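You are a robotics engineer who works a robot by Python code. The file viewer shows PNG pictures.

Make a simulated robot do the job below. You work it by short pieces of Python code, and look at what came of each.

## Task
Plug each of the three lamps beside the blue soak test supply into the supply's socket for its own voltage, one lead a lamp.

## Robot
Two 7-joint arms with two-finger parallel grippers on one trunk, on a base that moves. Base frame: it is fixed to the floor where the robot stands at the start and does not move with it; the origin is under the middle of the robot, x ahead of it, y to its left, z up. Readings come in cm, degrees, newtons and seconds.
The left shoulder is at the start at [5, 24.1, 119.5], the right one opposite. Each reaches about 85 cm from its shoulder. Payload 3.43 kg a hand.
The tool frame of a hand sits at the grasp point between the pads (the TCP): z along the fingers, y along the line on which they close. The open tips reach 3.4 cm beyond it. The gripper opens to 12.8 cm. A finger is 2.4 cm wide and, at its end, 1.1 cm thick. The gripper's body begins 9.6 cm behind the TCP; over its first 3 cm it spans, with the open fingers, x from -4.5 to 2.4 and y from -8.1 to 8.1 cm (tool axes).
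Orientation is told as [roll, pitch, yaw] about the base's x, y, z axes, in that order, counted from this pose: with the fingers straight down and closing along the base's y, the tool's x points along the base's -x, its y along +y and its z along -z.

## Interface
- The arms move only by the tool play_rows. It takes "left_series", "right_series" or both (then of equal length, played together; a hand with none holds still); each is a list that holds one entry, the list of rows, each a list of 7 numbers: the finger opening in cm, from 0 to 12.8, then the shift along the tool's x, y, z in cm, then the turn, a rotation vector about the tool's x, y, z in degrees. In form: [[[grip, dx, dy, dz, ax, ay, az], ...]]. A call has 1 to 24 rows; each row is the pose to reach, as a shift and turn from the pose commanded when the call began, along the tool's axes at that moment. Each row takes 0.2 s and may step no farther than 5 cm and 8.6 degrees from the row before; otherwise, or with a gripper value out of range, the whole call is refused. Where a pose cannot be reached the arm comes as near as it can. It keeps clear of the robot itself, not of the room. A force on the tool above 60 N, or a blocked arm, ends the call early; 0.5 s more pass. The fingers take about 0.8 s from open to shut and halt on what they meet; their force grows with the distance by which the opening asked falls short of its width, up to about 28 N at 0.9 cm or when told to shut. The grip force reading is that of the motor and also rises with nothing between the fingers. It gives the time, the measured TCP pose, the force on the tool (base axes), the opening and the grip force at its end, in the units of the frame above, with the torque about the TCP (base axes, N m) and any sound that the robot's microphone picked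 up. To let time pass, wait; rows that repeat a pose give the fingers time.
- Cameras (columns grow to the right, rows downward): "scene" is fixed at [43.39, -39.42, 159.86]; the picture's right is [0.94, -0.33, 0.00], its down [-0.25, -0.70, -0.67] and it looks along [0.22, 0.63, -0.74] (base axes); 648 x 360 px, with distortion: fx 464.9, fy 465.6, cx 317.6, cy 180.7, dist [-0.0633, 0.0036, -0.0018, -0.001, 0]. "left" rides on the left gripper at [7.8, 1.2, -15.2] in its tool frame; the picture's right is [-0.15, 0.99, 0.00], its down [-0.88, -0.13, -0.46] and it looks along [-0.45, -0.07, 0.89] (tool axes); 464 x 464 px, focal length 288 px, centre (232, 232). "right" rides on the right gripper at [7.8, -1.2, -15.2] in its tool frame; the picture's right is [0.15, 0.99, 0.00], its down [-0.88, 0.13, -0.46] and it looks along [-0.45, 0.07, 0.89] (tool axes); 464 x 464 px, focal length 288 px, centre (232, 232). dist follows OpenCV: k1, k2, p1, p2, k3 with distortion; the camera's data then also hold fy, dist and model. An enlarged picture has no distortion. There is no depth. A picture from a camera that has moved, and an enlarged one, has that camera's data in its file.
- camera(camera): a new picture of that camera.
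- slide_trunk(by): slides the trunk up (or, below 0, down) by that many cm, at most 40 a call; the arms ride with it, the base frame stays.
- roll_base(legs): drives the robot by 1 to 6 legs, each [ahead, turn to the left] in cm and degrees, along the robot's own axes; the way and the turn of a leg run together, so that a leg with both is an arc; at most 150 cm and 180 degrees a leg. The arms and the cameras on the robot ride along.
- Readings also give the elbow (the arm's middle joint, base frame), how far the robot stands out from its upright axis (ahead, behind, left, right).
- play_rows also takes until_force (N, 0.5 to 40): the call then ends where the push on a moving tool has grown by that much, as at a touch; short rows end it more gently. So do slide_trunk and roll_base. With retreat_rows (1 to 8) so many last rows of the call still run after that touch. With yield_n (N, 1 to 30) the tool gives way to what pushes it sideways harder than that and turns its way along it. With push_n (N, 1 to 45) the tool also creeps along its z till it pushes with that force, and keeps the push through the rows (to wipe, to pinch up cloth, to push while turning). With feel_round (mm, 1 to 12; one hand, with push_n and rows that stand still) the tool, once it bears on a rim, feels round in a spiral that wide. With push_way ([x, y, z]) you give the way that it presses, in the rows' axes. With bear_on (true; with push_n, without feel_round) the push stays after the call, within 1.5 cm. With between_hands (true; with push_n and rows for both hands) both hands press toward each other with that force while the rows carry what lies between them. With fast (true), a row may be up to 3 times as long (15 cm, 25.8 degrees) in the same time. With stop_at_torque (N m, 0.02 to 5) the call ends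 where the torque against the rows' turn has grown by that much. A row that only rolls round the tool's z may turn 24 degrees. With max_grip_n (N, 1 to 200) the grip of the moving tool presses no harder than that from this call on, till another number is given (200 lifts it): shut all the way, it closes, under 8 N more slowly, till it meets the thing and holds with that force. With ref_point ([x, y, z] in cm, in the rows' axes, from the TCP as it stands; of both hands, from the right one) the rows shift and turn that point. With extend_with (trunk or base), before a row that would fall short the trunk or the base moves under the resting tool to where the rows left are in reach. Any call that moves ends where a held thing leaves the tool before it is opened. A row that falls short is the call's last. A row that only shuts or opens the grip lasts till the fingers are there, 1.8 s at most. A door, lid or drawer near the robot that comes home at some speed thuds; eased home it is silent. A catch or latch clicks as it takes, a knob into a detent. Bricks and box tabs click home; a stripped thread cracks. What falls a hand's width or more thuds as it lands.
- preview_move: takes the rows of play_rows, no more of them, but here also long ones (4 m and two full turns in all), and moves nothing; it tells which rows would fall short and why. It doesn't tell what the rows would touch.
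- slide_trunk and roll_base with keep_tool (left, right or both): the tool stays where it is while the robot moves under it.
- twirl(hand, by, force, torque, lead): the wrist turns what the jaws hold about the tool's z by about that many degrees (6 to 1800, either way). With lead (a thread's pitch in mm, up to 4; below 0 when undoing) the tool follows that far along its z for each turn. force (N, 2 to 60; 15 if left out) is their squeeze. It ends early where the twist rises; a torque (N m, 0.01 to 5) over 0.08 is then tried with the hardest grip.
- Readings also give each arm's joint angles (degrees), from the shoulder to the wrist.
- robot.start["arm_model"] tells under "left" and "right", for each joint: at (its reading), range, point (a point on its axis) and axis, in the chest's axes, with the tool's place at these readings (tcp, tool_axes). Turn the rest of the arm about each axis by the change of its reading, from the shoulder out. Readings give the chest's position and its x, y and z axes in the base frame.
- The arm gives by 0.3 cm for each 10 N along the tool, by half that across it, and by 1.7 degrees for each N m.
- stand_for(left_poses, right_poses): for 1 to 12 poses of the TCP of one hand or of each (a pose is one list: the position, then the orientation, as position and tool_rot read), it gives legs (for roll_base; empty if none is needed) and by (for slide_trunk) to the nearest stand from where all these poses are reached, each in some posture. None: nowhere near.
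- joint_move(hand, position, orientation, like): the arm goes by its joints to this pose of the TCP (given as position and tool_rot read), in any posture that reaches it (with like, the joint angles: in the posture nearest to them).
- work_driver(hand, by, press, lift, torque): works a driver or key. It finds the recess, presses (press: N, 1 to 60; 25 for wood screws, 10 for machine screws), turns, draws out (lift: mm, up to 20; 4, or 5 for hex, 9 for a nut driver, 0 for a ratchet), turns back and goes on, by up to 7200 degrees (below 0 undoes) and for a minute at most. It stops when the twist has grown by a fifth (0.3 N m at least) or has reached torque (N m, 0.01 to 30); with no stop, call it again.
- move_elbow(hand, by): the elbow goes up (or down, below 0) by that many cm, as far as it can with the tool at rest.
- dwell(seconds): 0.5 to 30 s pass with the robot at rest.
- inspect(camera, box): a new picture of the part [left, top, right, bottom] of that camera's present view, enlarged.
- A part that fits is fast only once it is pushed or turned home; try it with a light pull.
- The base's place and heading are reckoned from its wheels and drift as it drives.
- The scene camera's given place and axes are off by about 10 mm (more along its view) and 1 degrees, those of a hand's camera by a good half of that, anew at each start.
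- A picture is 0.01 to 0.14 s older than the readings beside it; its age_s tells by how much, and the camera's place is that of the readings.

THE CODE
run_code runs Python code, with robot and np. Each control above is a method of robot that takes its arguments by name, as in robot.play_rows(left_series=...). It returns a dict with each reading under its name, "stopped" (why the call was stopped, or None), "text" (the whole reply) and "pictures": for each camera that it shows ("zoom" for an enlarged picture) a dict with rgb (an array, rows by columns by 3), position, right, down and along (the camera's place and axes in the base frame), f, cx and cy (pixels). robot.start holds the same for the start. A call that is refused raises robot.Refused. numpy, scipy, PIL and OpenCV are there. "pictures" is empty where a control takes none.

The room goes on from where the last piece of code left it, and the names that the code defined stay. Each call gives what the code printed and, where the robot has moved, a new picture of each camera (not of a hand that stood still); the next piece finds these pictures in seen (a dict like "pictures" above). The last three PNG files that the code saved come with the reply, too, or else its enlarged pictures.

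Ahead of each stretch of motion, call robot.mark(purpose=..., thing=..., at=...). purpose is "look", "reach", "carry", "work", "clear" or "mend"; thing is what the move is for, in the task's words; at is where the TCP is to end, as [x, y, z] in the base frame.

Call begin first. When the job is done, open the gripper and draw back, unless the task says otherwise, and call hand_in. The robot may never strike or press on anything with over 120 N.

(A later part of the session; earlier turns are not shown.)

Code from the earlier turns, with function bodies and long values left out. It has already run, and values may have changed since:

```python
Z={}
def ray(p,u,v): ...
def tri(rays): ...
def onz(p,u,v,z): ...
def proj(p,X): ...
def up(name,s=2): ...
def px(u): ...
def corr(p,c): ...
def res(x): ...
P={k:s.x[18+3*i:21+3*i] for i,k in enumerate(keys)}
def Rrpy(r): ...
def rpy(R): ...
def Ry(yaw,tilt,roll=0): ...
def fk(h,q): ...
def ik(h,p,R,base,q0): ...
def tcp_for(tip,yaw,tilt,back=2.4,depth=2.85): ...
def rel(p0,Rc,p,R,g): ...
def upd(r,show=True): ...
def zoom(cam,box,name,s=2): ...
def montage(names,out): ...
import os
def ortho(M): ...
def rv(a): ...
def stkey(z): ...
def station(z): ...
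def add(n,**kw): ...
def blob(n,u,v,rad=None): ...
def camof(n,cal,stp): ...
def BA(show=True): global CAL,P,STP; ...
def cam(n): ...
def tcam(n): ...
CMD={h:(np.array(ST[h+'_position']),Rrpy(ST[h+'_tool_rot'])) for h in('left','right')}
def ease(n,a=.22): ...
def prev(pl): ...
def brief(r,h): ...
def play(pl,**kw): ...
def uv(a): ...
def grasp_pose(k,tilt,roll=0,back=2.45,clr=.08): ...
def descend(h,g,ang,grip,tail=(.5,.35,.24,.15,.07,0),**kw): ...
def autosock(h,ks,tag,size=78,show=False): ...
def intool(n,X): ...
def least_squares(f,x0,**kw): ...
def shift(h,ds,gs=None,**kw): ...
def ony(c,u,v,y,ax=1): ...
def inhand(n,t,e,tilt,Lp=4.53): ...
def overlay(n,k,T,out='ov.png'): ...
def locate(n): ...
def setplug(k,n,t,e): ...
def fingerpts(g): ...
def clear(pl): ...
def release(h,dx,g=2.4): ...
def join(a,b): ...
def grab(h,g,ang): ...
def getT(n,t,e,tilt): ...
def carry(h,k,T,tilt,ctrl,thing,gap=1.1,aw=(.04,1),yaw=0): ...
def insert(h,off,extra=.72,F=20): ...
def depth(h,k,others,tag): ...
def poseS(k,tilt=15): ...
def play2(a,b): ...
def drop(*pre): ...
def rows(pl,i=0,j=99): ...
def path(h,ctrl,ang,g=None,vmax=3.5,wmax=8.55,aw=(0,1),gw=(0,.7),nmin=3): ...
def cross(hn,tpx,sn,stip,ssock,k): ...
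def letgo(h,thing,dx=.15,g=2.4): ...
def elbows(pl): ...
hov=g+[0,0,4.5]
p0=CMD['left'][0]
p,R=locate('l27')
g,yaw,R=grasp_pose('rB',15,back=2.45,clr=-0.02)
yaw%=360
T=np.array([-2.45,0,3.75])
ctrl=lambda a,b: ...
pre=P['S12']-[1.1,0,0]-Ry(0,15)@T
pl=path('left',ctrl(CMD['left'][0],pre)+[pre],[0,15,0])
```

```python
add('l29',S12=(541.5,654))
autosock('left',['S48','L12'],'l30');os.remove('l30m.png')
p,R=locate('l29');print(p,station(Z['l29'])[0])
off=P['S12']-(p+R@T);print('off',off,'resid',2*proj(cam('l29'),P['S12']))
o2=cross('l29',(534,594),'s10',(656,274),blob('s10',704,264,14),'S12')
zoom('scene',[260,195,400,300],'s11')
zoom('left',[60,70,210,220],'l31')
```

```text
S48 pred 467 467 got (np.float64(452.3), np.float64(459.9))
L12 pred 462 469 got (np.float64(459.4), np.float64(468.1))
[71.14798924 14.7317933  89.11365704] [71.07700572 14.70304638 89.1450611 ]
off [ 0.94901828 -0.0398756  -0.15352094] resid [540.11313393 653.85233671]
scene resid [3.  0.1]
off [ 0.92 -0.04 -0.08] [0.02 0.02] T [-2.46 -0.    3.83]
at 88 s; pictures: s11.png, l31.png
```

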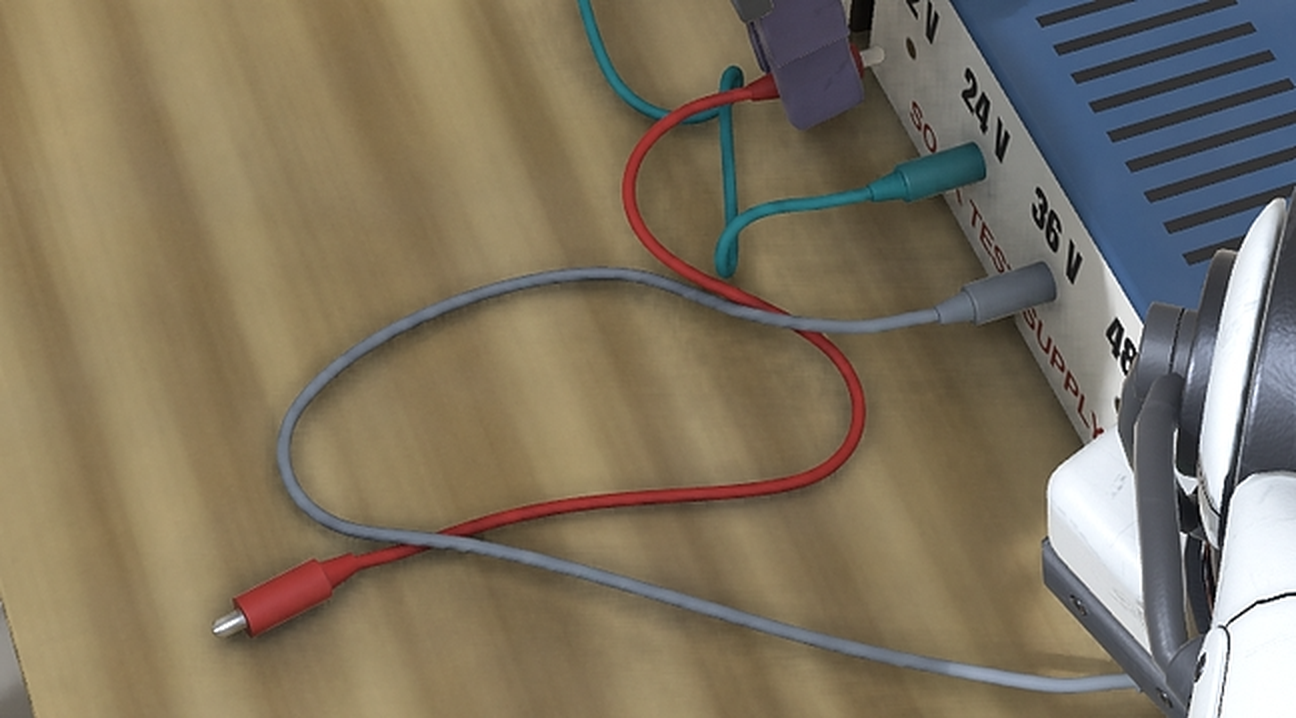

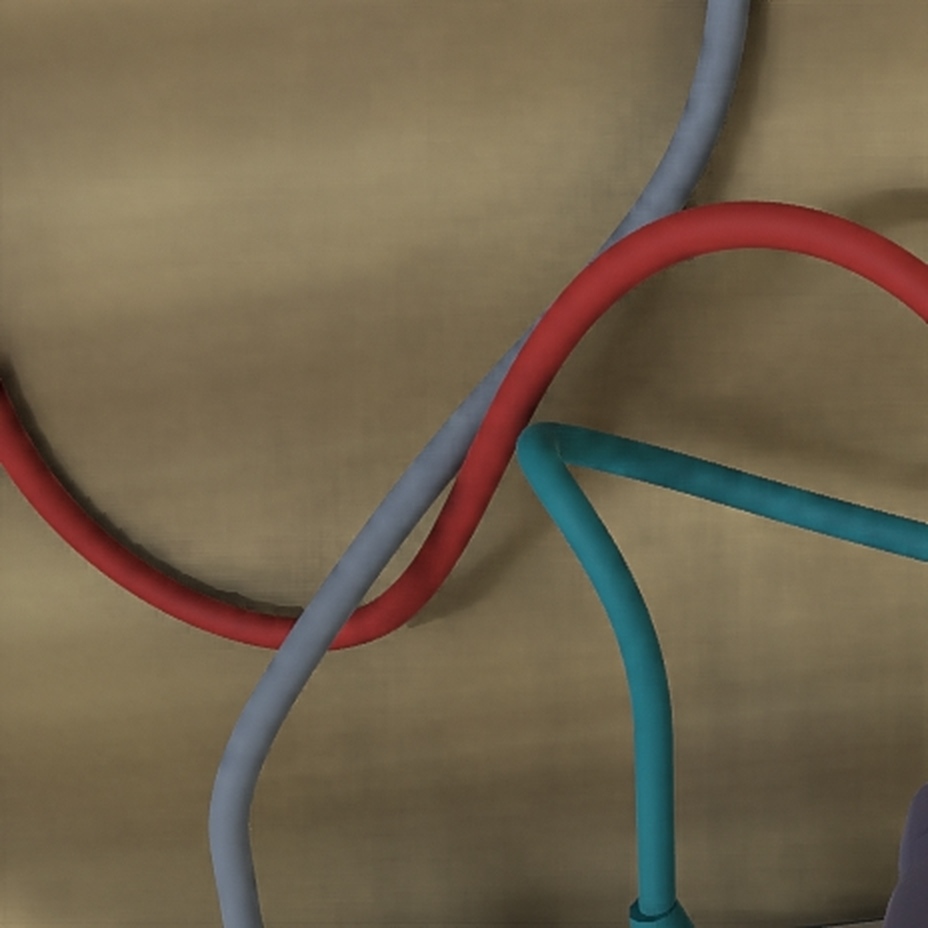

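```python
T=np.array([-2.45,0,3.8]);off=np.array([.93,-.02,-.08])
robot.mark(purpose='work',thing="red lead, plug into the supply's 12 V socket",at=(CMD['left'][0]+off+[.9,0,0]).tolist())
r=insert('left',off)
depth('left','S12',['S48','L12'],'l32');drop('l32')
if 'snap' in r['text'] and not r['stopped']:
    f=np.array(r['left_force']);b=(-f[0]+3.5)/19
    r=shift('left',[[-b*s,0,0] for s in(.45,.8,1)])
    depth('left','S12',['S48','L12'],'l33');drop('l33')
zoom('scene',[250,240,358,300],'s12')
```

```text
clock: 90.8
left_position: [73.07, 14.76, 88.96]
left_tool_rot: [0.1, -14.6, -0.1]
left_force: [-11.1, -0.5, 2.6]
left_ft_torque: [0.04, 0.3, -0.01]
left_gripper_width: 1.11
left_finger_force: 28.2
left_joint angles: [91.8, 0.3, -112.7, 50.9, -83.4, 62.4, -140.0]
left_elbow: [42.78, 30.29, 119.93]
left joints allow a turn about the tool's z of: [30.0, -320.0]
robot x, y, heading: [12.49, 1.39, 11.3]
chest position: [11.92, 1.25, 119.52]
heard: snap
stopped: None
cmd [73.57 14.66 88.9 ] [  0. -15.   0.]
S48 pred 469 464 got (np.float64(474.3), np.float64(449.8))
L12 pred 468 458 got (np.float64(457.0), np.float64(443.7))
[73.09 14.65 89.09] [  0.1 -14.6  -0.1] depth [ 0.97 -0.03  0.03]
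clock: 91.6
left_position: [73.1, 14.64, 88.95]
left_tool_rot: [0.1, -15.5, -0.1]
left_force: [1.2, -0.2, 1.4]
left_ft_torque: [0.0, -0.02, -0.03]
left_gripper_width: 1.11
left_finger_force: 27.7
left_joint angles: [92.3, 1.3, -113.2, 53.6, -84.6, 61.2, -138.0]
left_elbow: [43.07, 30.7, 120.23]
left joints allow a turn about the tool's z of: [30.0, -310.0]
robot x, y, heading: [12.51, 1.39, 11.3]
chest position: [11.98, 1.12, 119.42]
stopped: None
cmd [72.8  14.66 88.9 ] [  0. -15.   0.]
S48 pred 459 464 got (np.float64(462.8), np.float64(463.1))
L12 pred 468 469 got (np.float64(457.0), np.float64(467.9))
[73.05 14.67 89.04] [  0.  -15.4  -0.2] depth [ 0.97 -0.02  0.03]
at 92 s; pictures: scene, left, ov.png, s12.png
```

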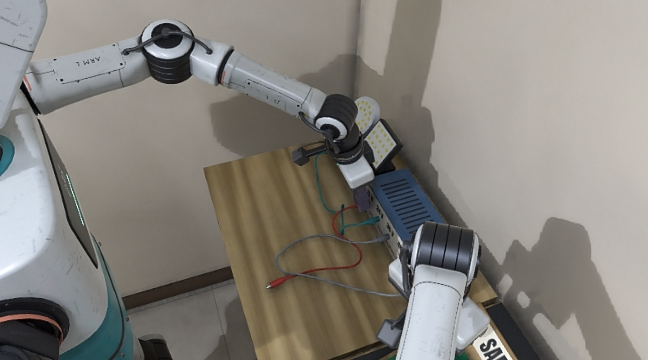

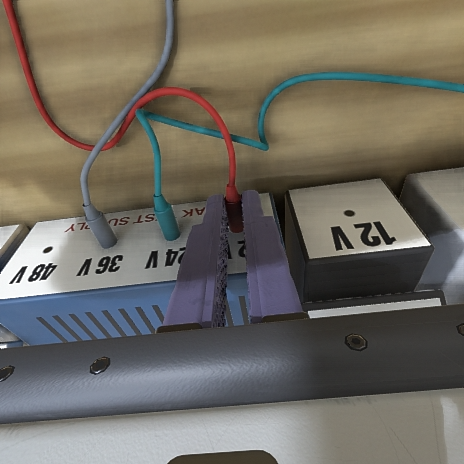

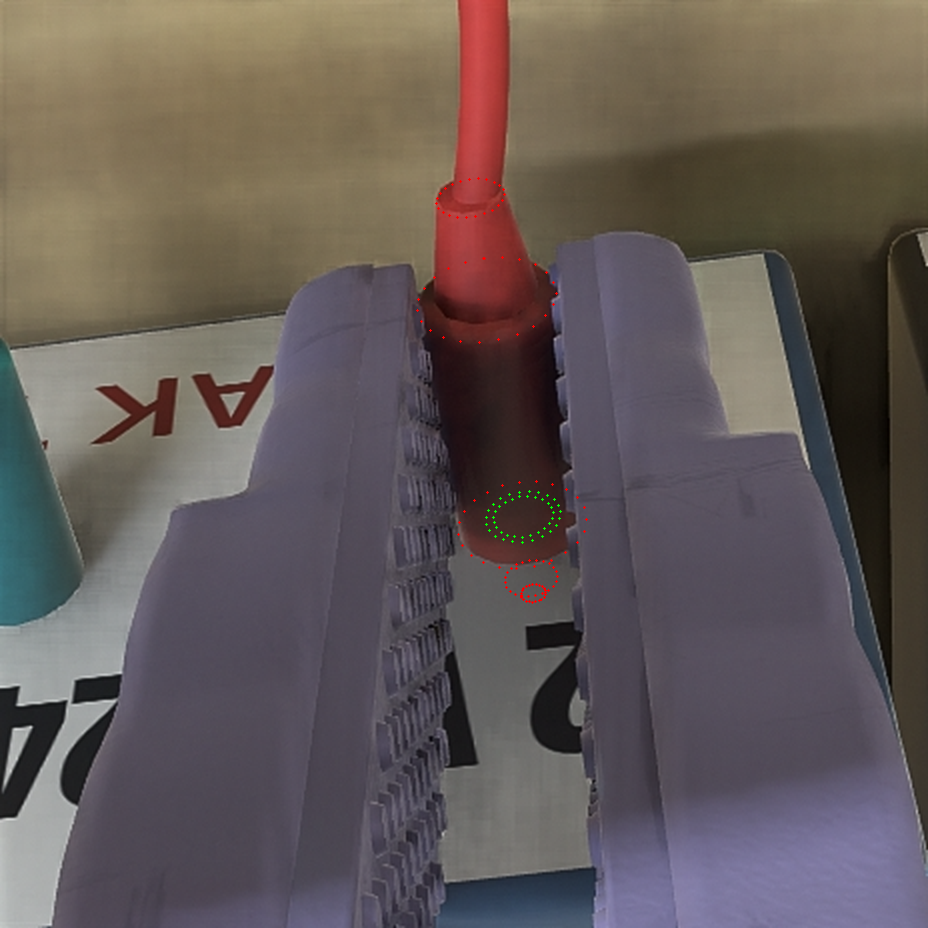

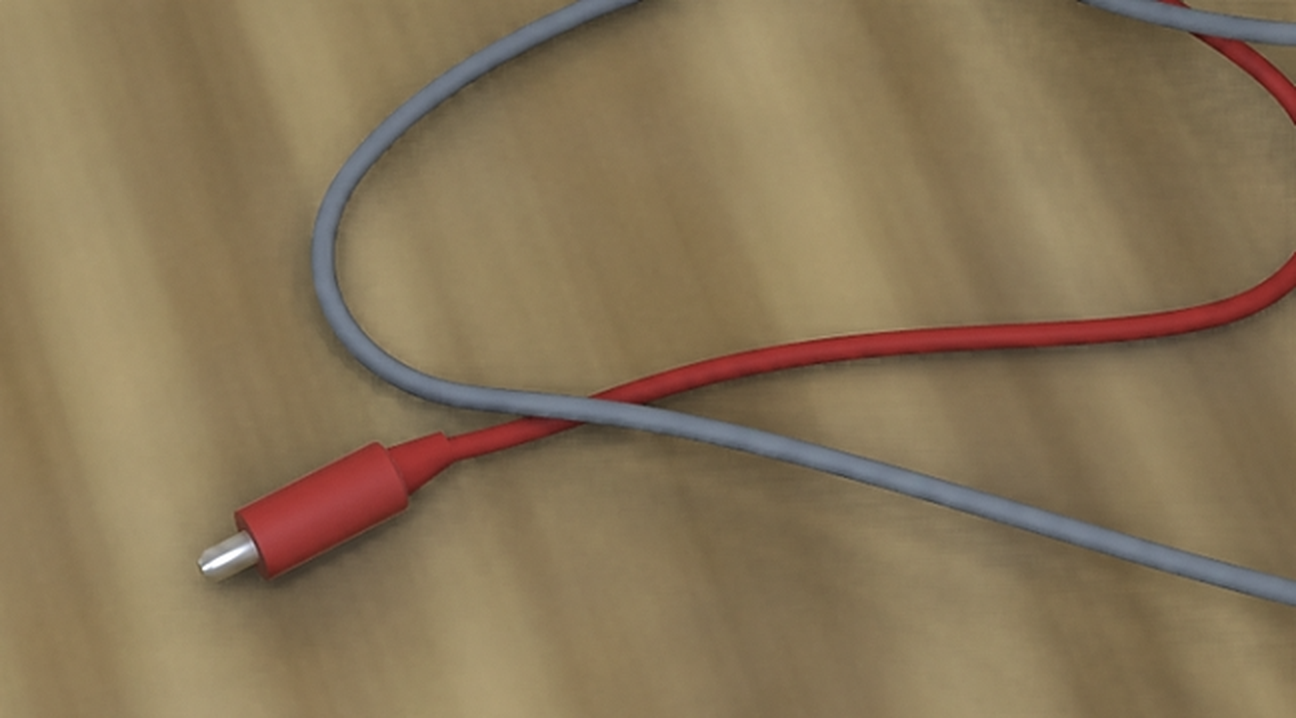

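```python
r=shift('left',[[-.13,0,0]])
assert r['left_force'][0]>2
setplug('X','s12',(201,567),(445,447))
g,yaw,R=grasp_pose('X',15,back=2.45,clr=0.0);yaw%=360;hov=g+[0,0,4.5]
letgo('left','red lead, first plug',dx=.15)
p0=CMD['left'][0]
pl=path('left',[p0+[-3,-.5,5],hov+[3,2,4],hov],[yaw,15,0],g=2.6,wmax=8.58);clear(pl)
if prev(pl):
    robot.mark(purpose='reach',thing='red lead, second plug',at=g.tolist());r=play(pl)
    zoom('left',[170,120,290,240],'l34')
```

```text
clock: 92.0
left_position: [73.08, 14.65, 88.93]
left_tool_rot: [-0.1, -15.8, -0.1]
left_force: [6.1, -2.0, -1.9]
left_ft_torque: [-0.06, -0.11, -0.06]
left_gripper_width: 1.11
left_finger_force: 27.9
left_joint angles: [92.5, 1.7, -113.3, 54.5, -84.9, 60.7, -137.4]
left_elbow: [42.57, 31.14, 120.29]
left joints allow a turn about the tool's z of: [30.0, -310.0]
robot x, y, heading: [12.51, 1.39, 11.3]
chest position: [12.14, 1.2, 119.44]
stopped: None
cmd [72.67 14.66 88.9 ] [  0. -15.   0.]
X [49.32  4.23 82.66] [53.7   5.   82.66] len 4.45 yaw -170.0
[] [0.1, 0.3, 0.5]
panel/table clearance [(0.99, 4.97), (1.15, 5.48), (1.5, 6.03), (2.0, 6.51), (2.67, 6.92), (3.48, 7.26), (4.43, 7.54), (6.63, 7.75), (7.51, 7.9), (8.47, 7.99), (9.5, 8.02), (10.59, 8.0), (11.74, 7.92), (12.93, 7.79), (14.14, 7.61), (15.37, 7.39), (16.6, 7.11), (17.82, 6.79), (18.99, 6.43), (19.52, 6.02), (20.55, 5.58), (21.5, 5.1), (21.62, 4.68), (21.65, 4.5)]
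24 rows; every row is in reach
clock: 98.6
left_position: [52.54, 4.87, 90.17]
left_tool_rot: [0.0, -15.0, -169.7]
left_force: [0.0, -0.1, 0.3]
left_ft_torque: [-0.03, 0.02, 0.01]
left_gripper_width: 2.69
left_finger_force: 0.0
left_joint angles: [101.9, -3.5, -119.7, 74.6, -53.9, 71.1, 63.3]
left_elbow: [42.9, 28.4, 125.18]
left joints allow a turn about the tool's z of: [240.0, -120.0]
robot x, y, heading: [12.49, 1.39, 11.3]
chest position: [11.99, 1.19, 119.6]
stopped: None
cmd [52.52  4.79 90.15] [   0.  -15. -170.]
at 99 s; pictures: scene, left, l34.png
```

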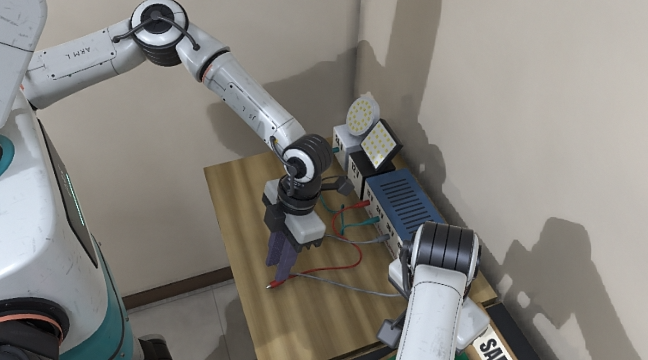

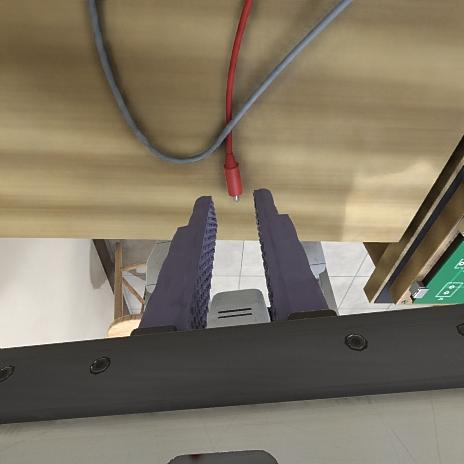

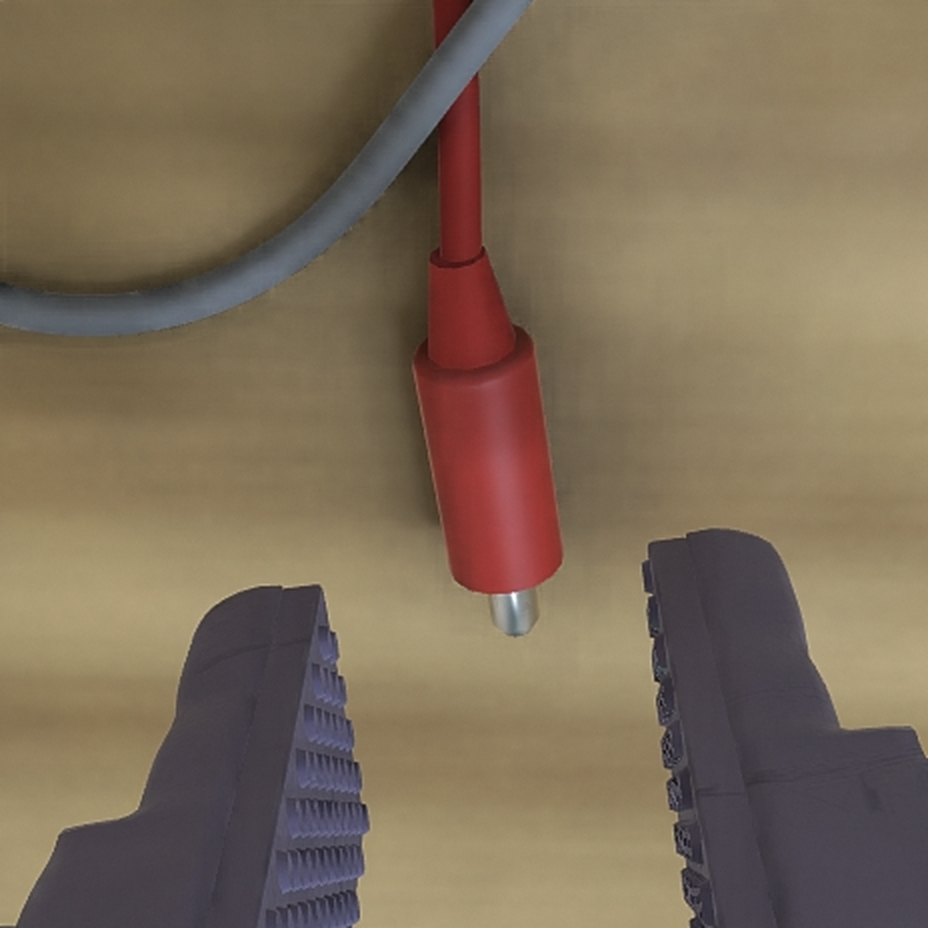

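```python
p,R=station(Z['l34']);print(p,CMD['left'][0])
setplug('X','l34',(517,629),(457,257))
g,yaw,R=grasp_pose('X',15,back=2.42,clr=-0.02);yaw%=360
g[:2]+=.6*(CMD['left'][0]-p)[:2];print(g)
r=grab('left',g,[yaw,15,0])
zoom('left',[170,160,290,280],'l35')
```

```text
[52.56028825  4.86201307 90.1142341 ] [52.51570787  4.79198768 90.15228849]
X [49.26  4.23 82.66] [53.69  5.07 82.66] len 4.51 yaw -169.2
[52.38702509  4.78908511 85.63228849]
panel/table clearance [(21.05, 4.07), (21.07, 3.02), (20.71, 1.96), (20.36, 0.91), (20.37, 0.48), (20.37, 0.23), (20.37, 0.08), (20.37, 0.02)]
clock: 101.2
left_position: [52.39, 4.83, 85.54]
left_tool_rot: [0.0, -15.1, -169.4]
left_force: [0.3, 0.5, -0.4]
left_ft_torque: [0.0, -0.05, 0.03]
left_gripper_width: 2.69
left_finger_force: 0.0
left_joint angles: [96.9, -4.8, -122.2, 72.2, -56.3, 67.8, 62.8]
left_elbow: [42.67, 27.48, 122.03]
left joints allow a turn about the tool's z of: [240.0, -120.0]
robot x, y, heading: [12.49, 1.39, 11.3]
chest position: [11.98, 1.18, 119.6]
stopped: None
cmd [52.39  4.79 85.67] [   0.   -15.  -169.2]
clock: 102.1
left_position: [52.39, 4.83, 85.53]
left_tool_rot: [0.0, -15.1, -169.4]
left_force: [-0.1, -0.2, 0.6]
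left_ft_torque: [0.0, -0.01, -0.02]
left_gripper_width: 1.09
left_finger_force: 28.3
left_joint angles: [96.9, -4.8, -122.3, 72.2, -56.3, 67.7, 62.8]
left_elbow: [42.67, 27.48, 122.03]
left joints allow a turn about the tool's z of: [240.0, -120.0]
robot x, y, heading: [12.49, 1.39, 11.3]
chest position: [11.98, 1.18, 119.6]
stopped: None
cmd [52.39  4.79 85.63] [   0.   -15.  -169.2]
at 102 s; pictures: scene, left, l35.png
```

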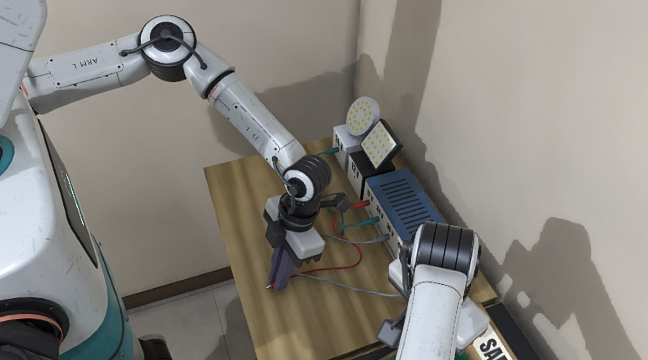

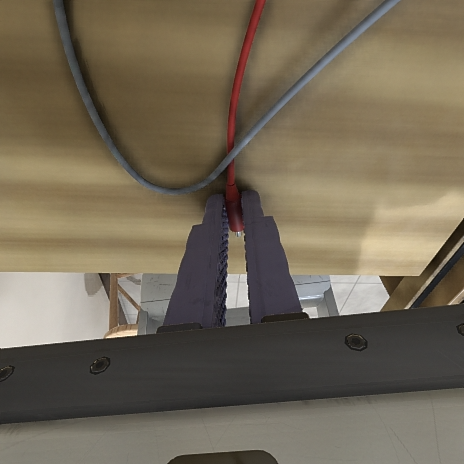

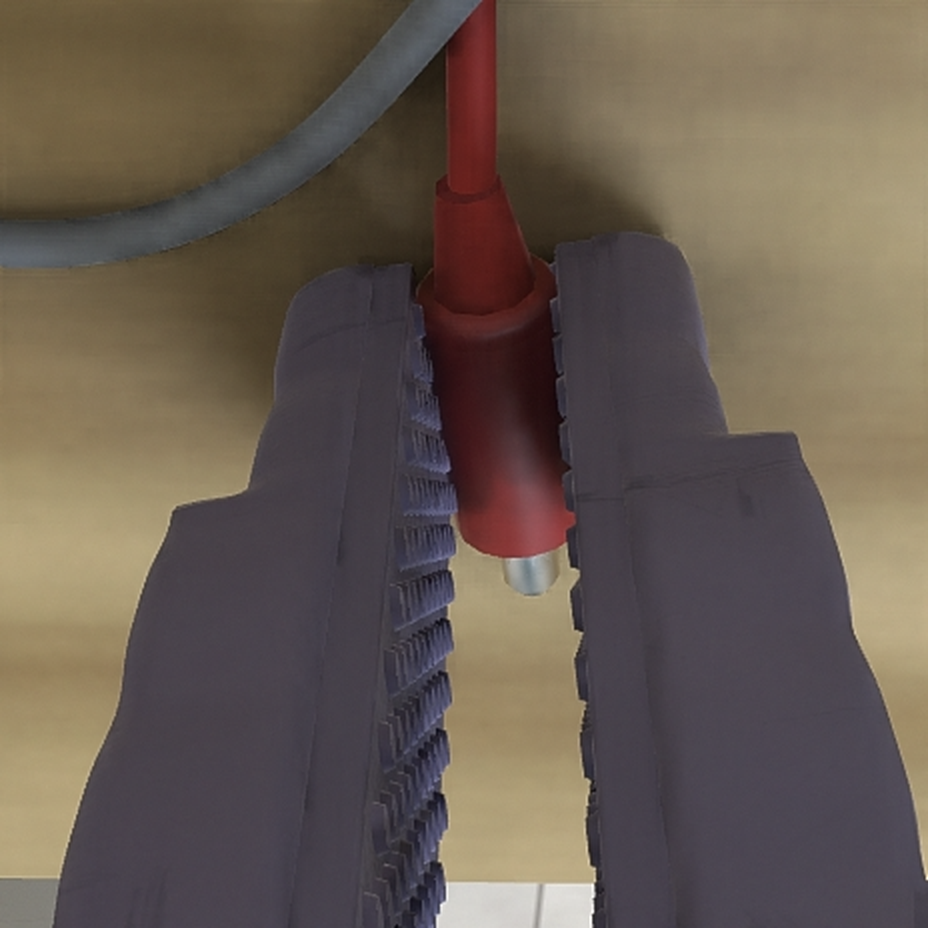

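```python
T=np.array([-2.38,0,3.77])
ctrl=lambda a,b:[a+[-6,3,.5],[45,24,86],[61,31,95],b+[-1.5,1,4.5]]
pre=P['L12']-[1.1,0,0]-Ry(0,15)@T
pl=path('left',ctrl(CMD['left'][0],pre)+[pre],[0,15,0]);elbows(pl)
print([(p+3.4*R[:,2]).round(1).tolist() for p,R in zip(pl['ps'],pl['Rs'])])
r=carry('left','L12',T,15,ctrl,"red lead, plug to the 12 V lamp",aw=(.0,1))
zoom('left',[170,160,290,280],'l36')
zoom('scene',[300,145,408,205],'s13')
```

```text
max possible elbow y 41.9
[[51.1, 4.9, 82.4], [50.1, 5.9, 82.5], [49.1, 7.4, 82.6], [48.5, 9.2, 82.8], [48.2, 11.2, 83.1], [48.3, 13.3, 83.4], [48.7, 15.4, 83.8], [49.4, 17.4, 84.4], [50.4, 19.3, 84.9], [51.7, 21.1, 85.5], [53.3, 22.6, 86.2], [55.0, 23.8, 86.8], [56.9, 24.8, 87.4], [58.9, 25.5, 87.9], [60.9, 25.9, 88.3], [62.8, 26.0, 88.6], [64.7, 25.9, 88.8], [66.5, 25.6, 88.8], [68.1, 25.1, 88.6], [69.4, 24.4, 88.2], [70.5, 23.8, 87.6], [71.4, 23.1, 86.8], [71.8, 22.7, 86.1], [72.0, 22.6, 85.7]]
panel/table clearance [(21.03, 0.02), (22.27, 0.11), (22.98, 0.24), (23.38, 0.43), (23.52, 0.69), (23.4, 1.04), (23.31, 1.48), (22.63, 1.99), (21.73, 2.57), (20.77, 3.18), (19.45, 3.82), (18.64, 4.44), (16.86, 5.03), (14.76, 5.54), (12.67, 5.96), (10.64, 6.26), (8.74, 6.41), (7.01, 6.39), (5.51, 6.19), (4.26, 5.79), (3.31, 5.21), (2.67, 4.45), (2.39, 3.7), (2.34, 3.38)]
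tip gap [26.8, 27.8, 28.7, 29.3, 29.4, 29.2, 28.6, 27.6, 26.3, 24.6, 22.8, 20.7, 18.4, 16.1, 13.8, 11.5, 9.3, 7.3, 5.5, 3.9, 2.7, 1.7, 1.2, 1.1]
24 rows; every row is in reach
clock: 107.3
left_position: [71.07, 22.62, 88.99]
left_tool_rot: [0.2, -15.0, 0.2]
left_force: [0.6, 0.5, -1.3]
left_ft_torque: [0.02, 0.01, -0.02]
left_gripper_width: 1.09
left_finger_force: 28.0
left_joint angles: [95.5, 14.0, -116.1, 65.4, -84.7, 58.3, -139.2]
left_elbow: [41.1, 37.39, 121.52]
left joints allow a turn about the tool's z of: [30.0, -320.0]
robot x, y, heading: [12.49, 1.39, 11.3]
chest position: [11.99, 1.18, 119.62]
stopped: None
cmd [71.09 22.58 89.03] [  0. -15.   0.]
at 107 s; pictures: scene, left, l36.png, s13.png
```

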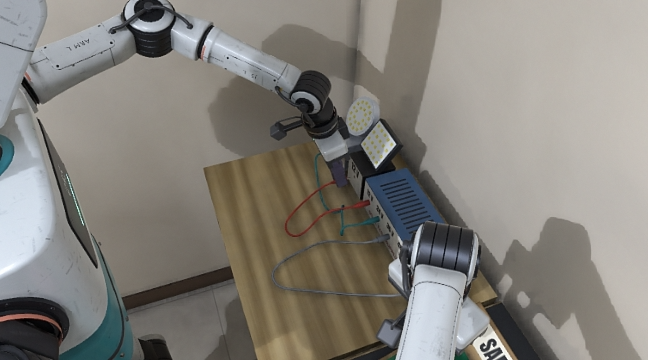

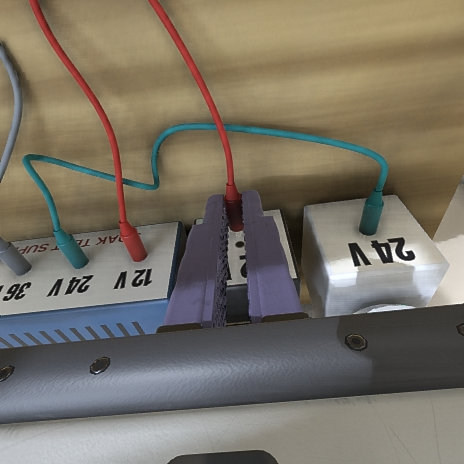

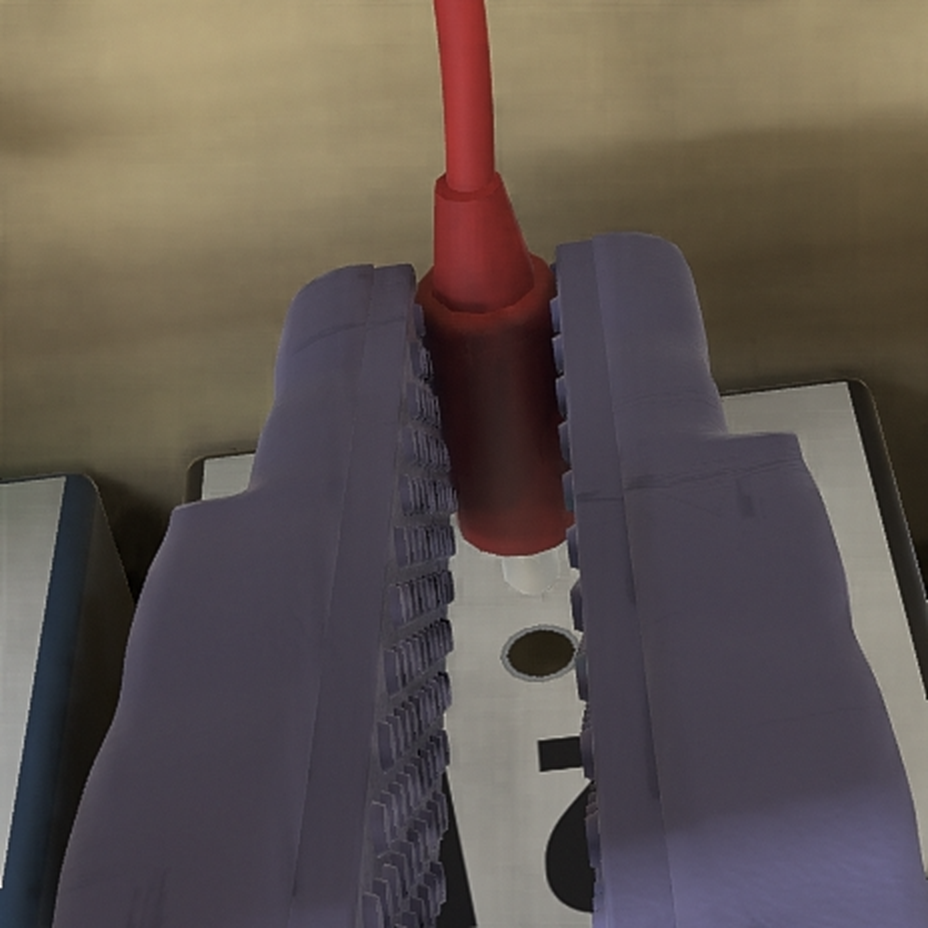

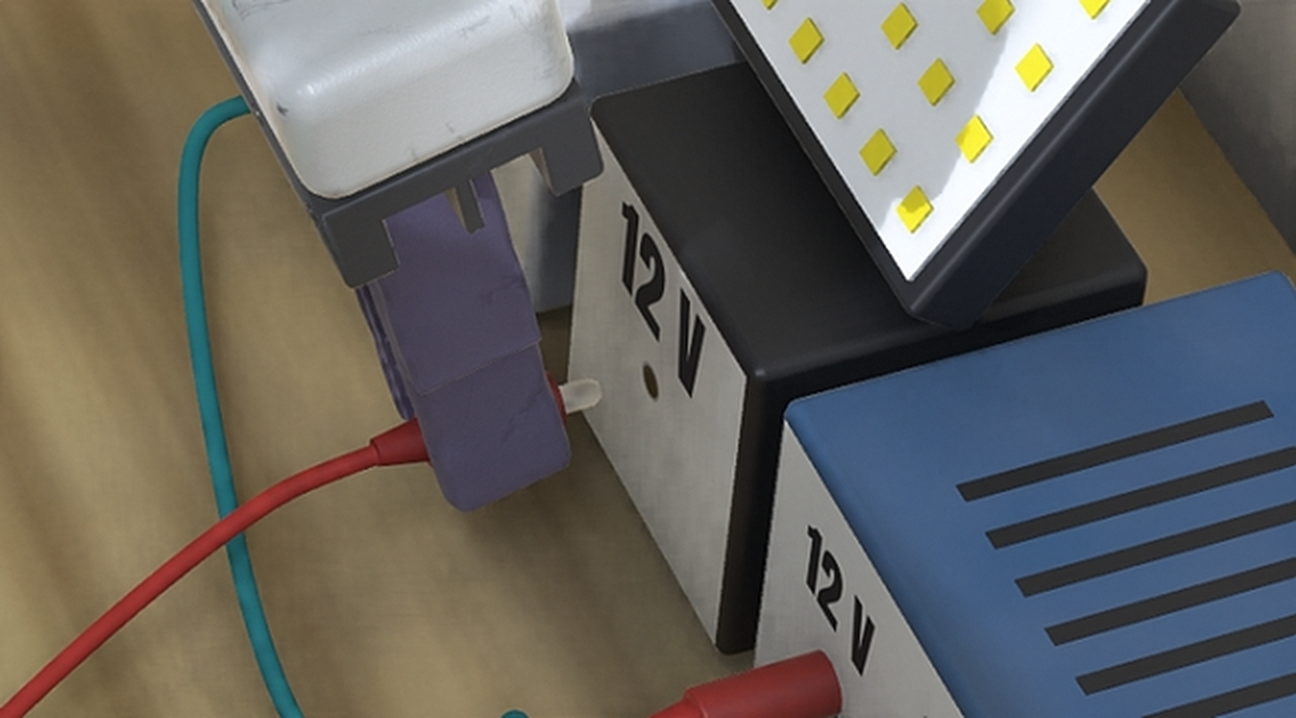

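```python
add('l36',L12=(541,652.5))
p,R=locate('l36');print(p,station(Z['l36'])[0])
off=P['L12']-(p+R@T);print('off',off,'resid',2*proj(cam('l36'),P['L12']))
o2=cross('l36',(533,587),'s13',(601,391),blob('s13',651,381,13),'L12')
print(inhand('l36',(533,587),(470,186),15))
```

```text
[71.23515744 22.57351773 89.09523922] [71.13843899 22.56403091 89.04800745]
off [ 0.94968638 -0.01880554 -0.0725586 ] resid [541.0633374  652.83977983]
scene resid [ 2.8 -0.1]
off [ 1.01 -0.02 -0.11] [0.01 0.01] T [-2.33  0.01  3.72]
(array([-2.29957696,  0.01156265,  3.65036268]), array([2.07617689, 0.01976411, 2.47837995]))
at 107 s; pictures: none, as the robot has not moved
```

```python
T=np.array([-2.33,0,3.72]);off=np.array([1.0,-.02,-.08])
robot.mark(purpose='work',thing="red lead, plug into the 12 V lamp",at=(CMD['left'][0]+off+[.9,0,0]).tolist())
r=insert('left',off)
if 'snap' in r['text'] and not r['stopped']:
    f=np.array(r['left_force']);b=(-f[0]+3.5)/19*.5+.44
    r=shift('left',[[-b*s,0,0] for s in(.45,.8,1)])
zoom('scene',[300,145,408,205],'s14')
```

```text
clock: 110.5
left_position: [73.2, 22.59, 89.02]
left_tool_rot: [0.4, -14.4, -0.1]
left_force: [-12.0, 0.7, 2.1]
left_ft_torque: [-0.01, 0.26, 0.01]
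left_gripper_width: 1.14
left_finger_force: 27.7
left_joint angles: [92.9, 9.9, -114.2, 55.1, -82.1, 60.5, -146.2]
left_elbow: [41.84, 35.55, 120.45]
left joints allow a turn about the tool's z of: [20.0, -320.0]
robot x, y, heading: [12.49, 1.39, 11.3]
chest position: [11.95, 1.19, 119.59]
heard: snap
stopped: None
cmd [73.71 22.56 88.95] [  0. -15.   0.]
clock: 111.3
left_position: [73.16, 22.56, 89.02]
left_tool_rot: [0.2, -15.3, -0.1]
left_force: [2.8, 0.9, -0.7]
left_ft_torque: [0.05, -0.04, 0.03]
left_gripper_width: 1.14
left_finger_force: 28.3
left_joint angles: [93.5, 11.1, -114.6, 57.8, -83.3, 59.1, -144.2]
left_elbow: [41.54, 36.2, 120.63]
left joints allow a turn about the tool's z of: [20.0, -320.0]
robot x, y, heading: [12.51, 1.39, 11.3]
chest position: [12.07, 1.29, 119.54]
stopped: None
cmd [72.86 22.56 88.95] [  0. -15.   0.]
at 111 s; pictures: scene, left, s14.png
```

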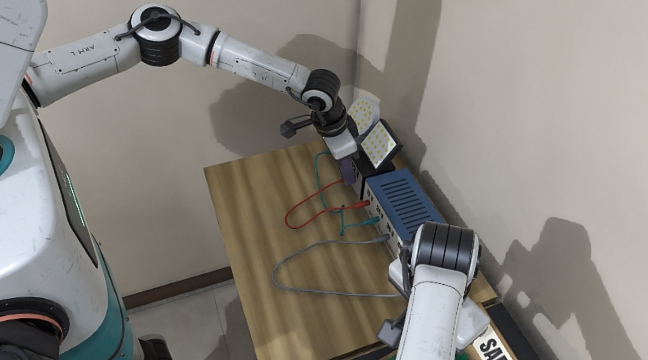

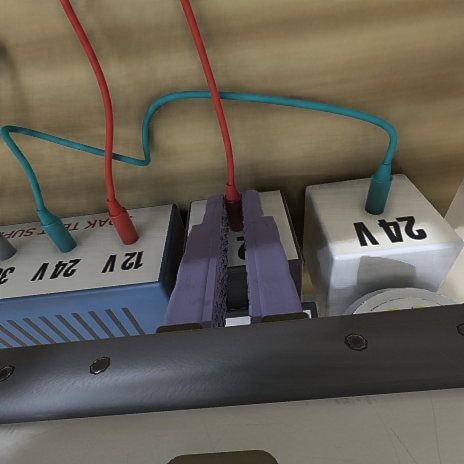

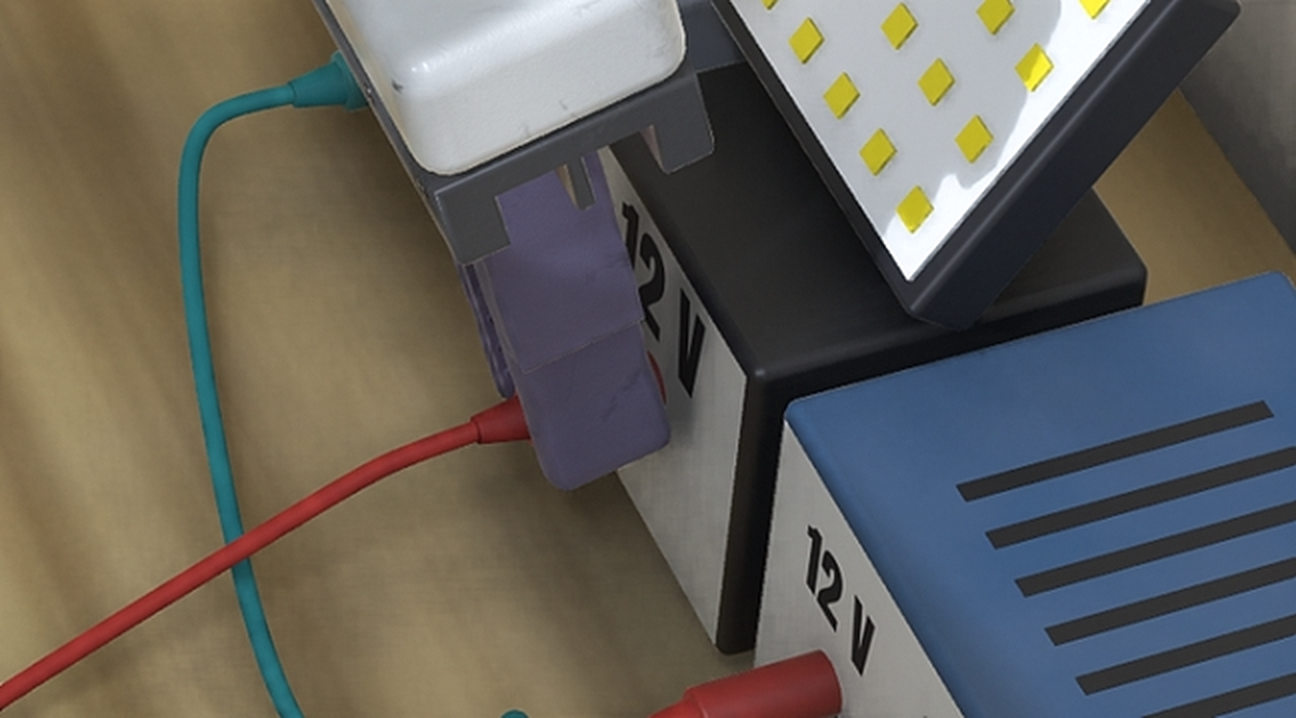

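```python
p0=CMD['left'][0];end=np.array([60,23,102.])
pl=join(dict(ps=[p0+[.12,0,0]]*3,Rs=[CMD['left'][1]]*3,gs=[2.6]*3),path('left',[p0+[-1,0,7],end],[0,15,0],g=2.6,gw=(0,1e-3),vmax=2.5))
n=len(pl['gs']);pl['gs']=[2.6]*6+list(np.linspace(2.6,7,n-6))
clear(pl)
if prev(pl):
    robot.mark(purpose='clear',thing='red lead, second plug',at=end.tolist());r=play(pl)
zoom('scene',[290,135,420,255],'f1')
zoom('right',[280,190,440,350],'f2')
zoom('left',[0,150,340,400],'f3')
```

```text
panel/table clearance [(0.45, 3.3), (0.45, 3.3), (0.45, 3.3), (0.63, 3.69), (0.86, 4.64), (1.39, 6.02), (2.13, 7.39), (9.0, 8.73), (9.0, 10.06), (9.0, 11.36), (9.0, 12.65), (9.0, 13.92), (9.0, 15.17), (9.0, 16.01), (9.0, 16.35)]
15 rows; every row is in reach
clock: 114.6
left_position: [60.09, 22.97, 102.22]
left_tool_rot: [-0.1, -15.5, -0.1]
left_force: [-0.2, 0.6, 0.4]
left_ft_torque: [0.01, -0.02, -0.01]
left_gripper_width: 7.01
left_finger_force: 0.1
left_joint angles: [115.6, 30.9, -113.2, 100.5, -82.9, 68.3, -124.7]
left_elbow: [33.95, 44.96, 130.71]
left joints allow a turn about the tool's z of: [40.0, -310.0]
robot x, y, heading: [12.49, 1.39, 11.3]
chest position: [12.02, 1.28, 119.49]
stopped: None
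cmd [ 60.  23. 102.] [  0. -15.   0.]
at 115 s; pictures: scene, left, f1.png, f2.png, f3.png
```

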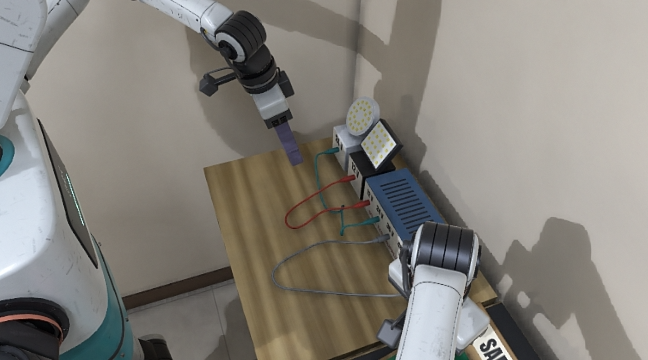

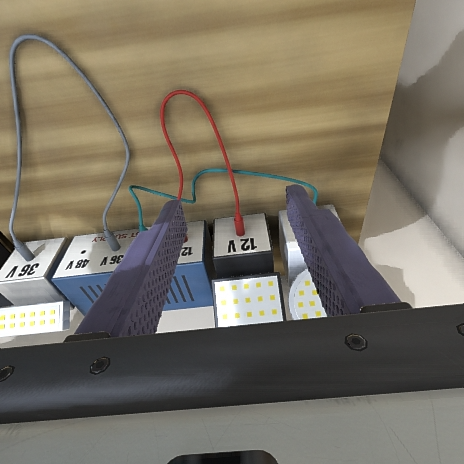

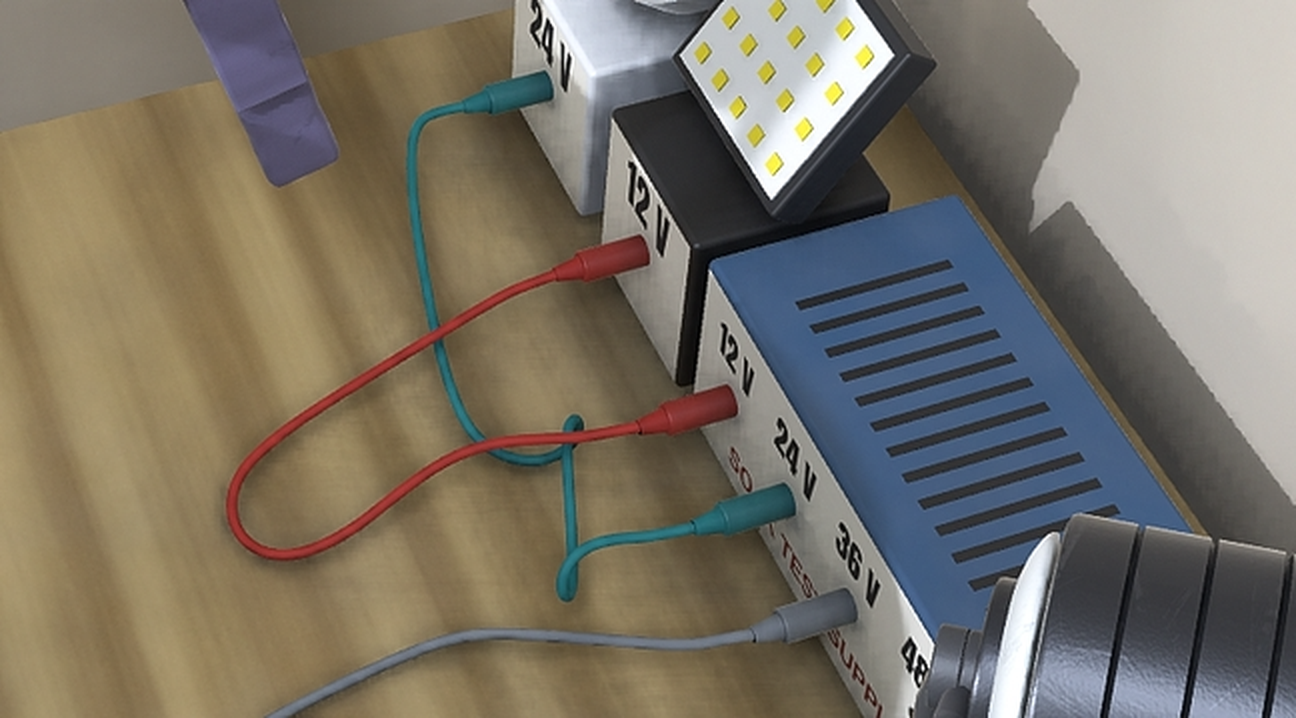

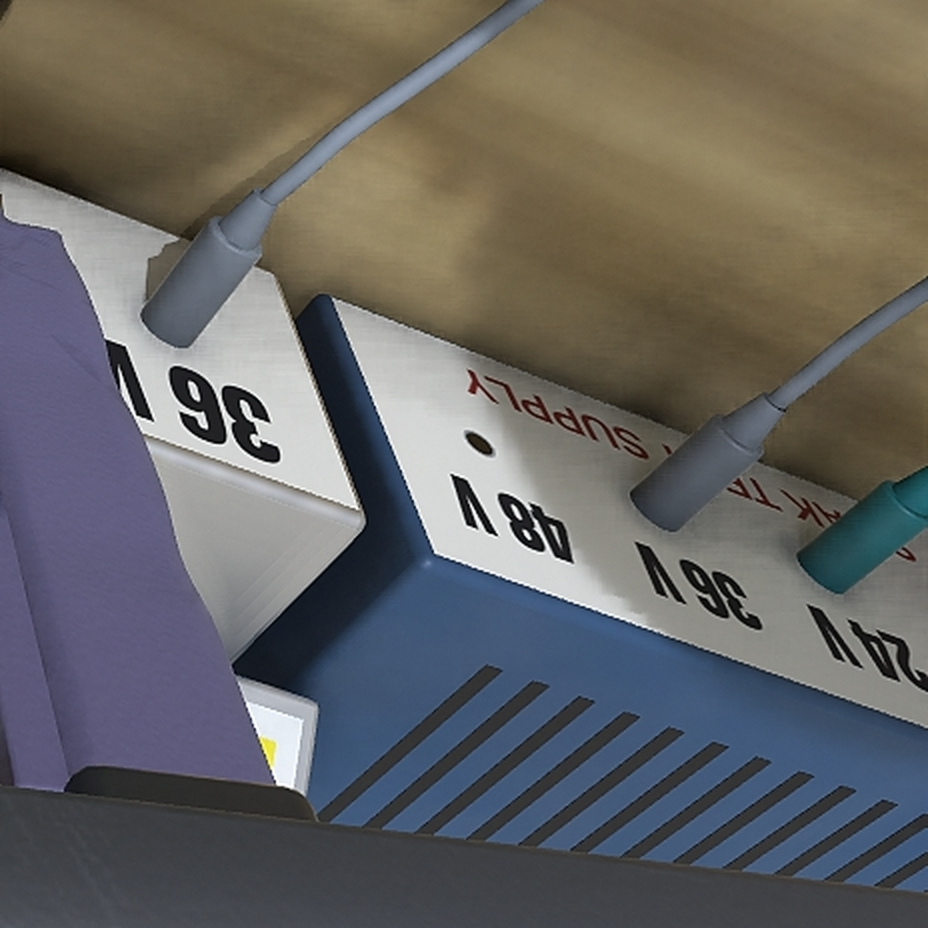

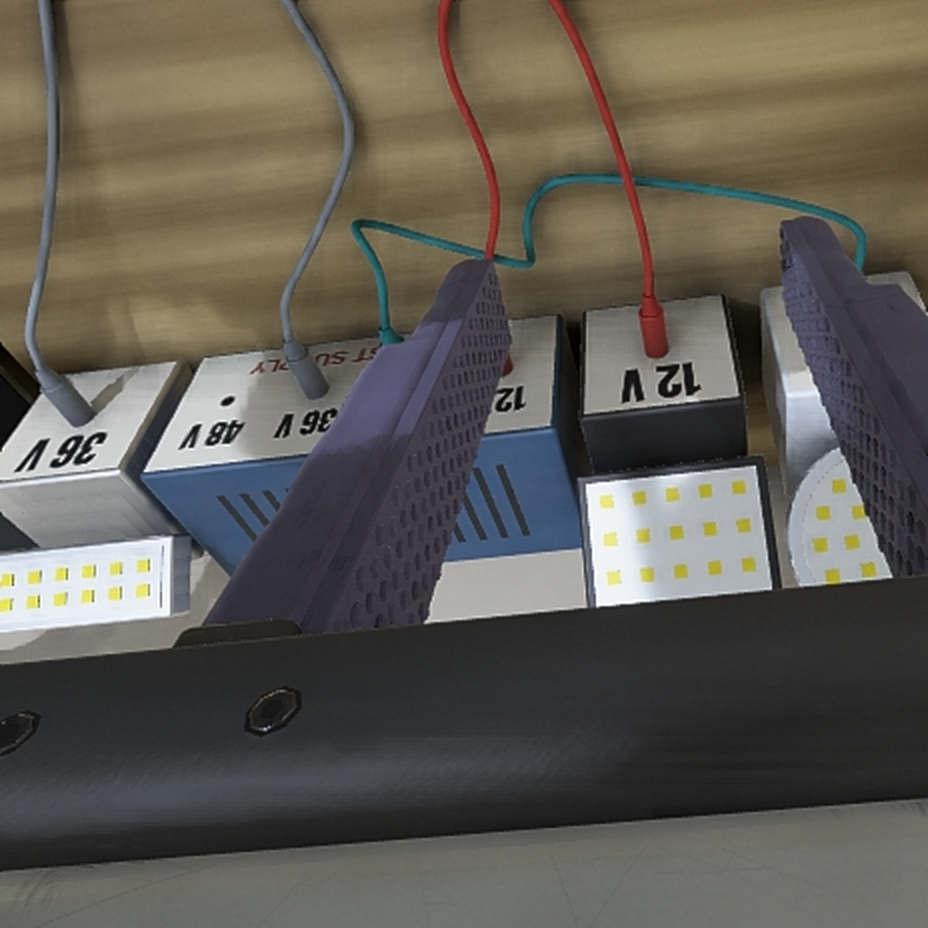

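```python
add('f2',S48=blob('f2',480,442,12));locate('f2')
for k,n,u,v in[('L24','f1',464,106),('L12','f1',555,273),('S12','f1',639,428),('S24','f1',693,527),('S36','f1',753,634),('L36','f2',264,198),('S36','f2',774,402)]:
    X,e=tri([ray(cam(n),u/2,v/2),(P[k],np.array([1.,0,0]))]);print(k,'pin depth',round(4.52-(P[k][0]-X[0]),2),'of 0.9; off axis',round(2*e[0],2))
```

```text
L24 pin depth 0.91 of 0.9; off axis 0.03
L12 pin depth 0.9 of 0.9; off axis 0.04
S12 pin depth 0.91 of 0.9; off axis 0.03
S24 pin depth 0.89 of 0.9; off axis 0.05
S36 pin depth 0.95 of 0.9; off axis 0.05
L36 pin depth 0.93 of 0.9; off axis 0.09
S36 pin depth 0.94 of 0.9; off axis 0.03
at 115 s; pictures: none, as the robot has not moved
```

Request:
hand_in()

```text
Handed in.
```

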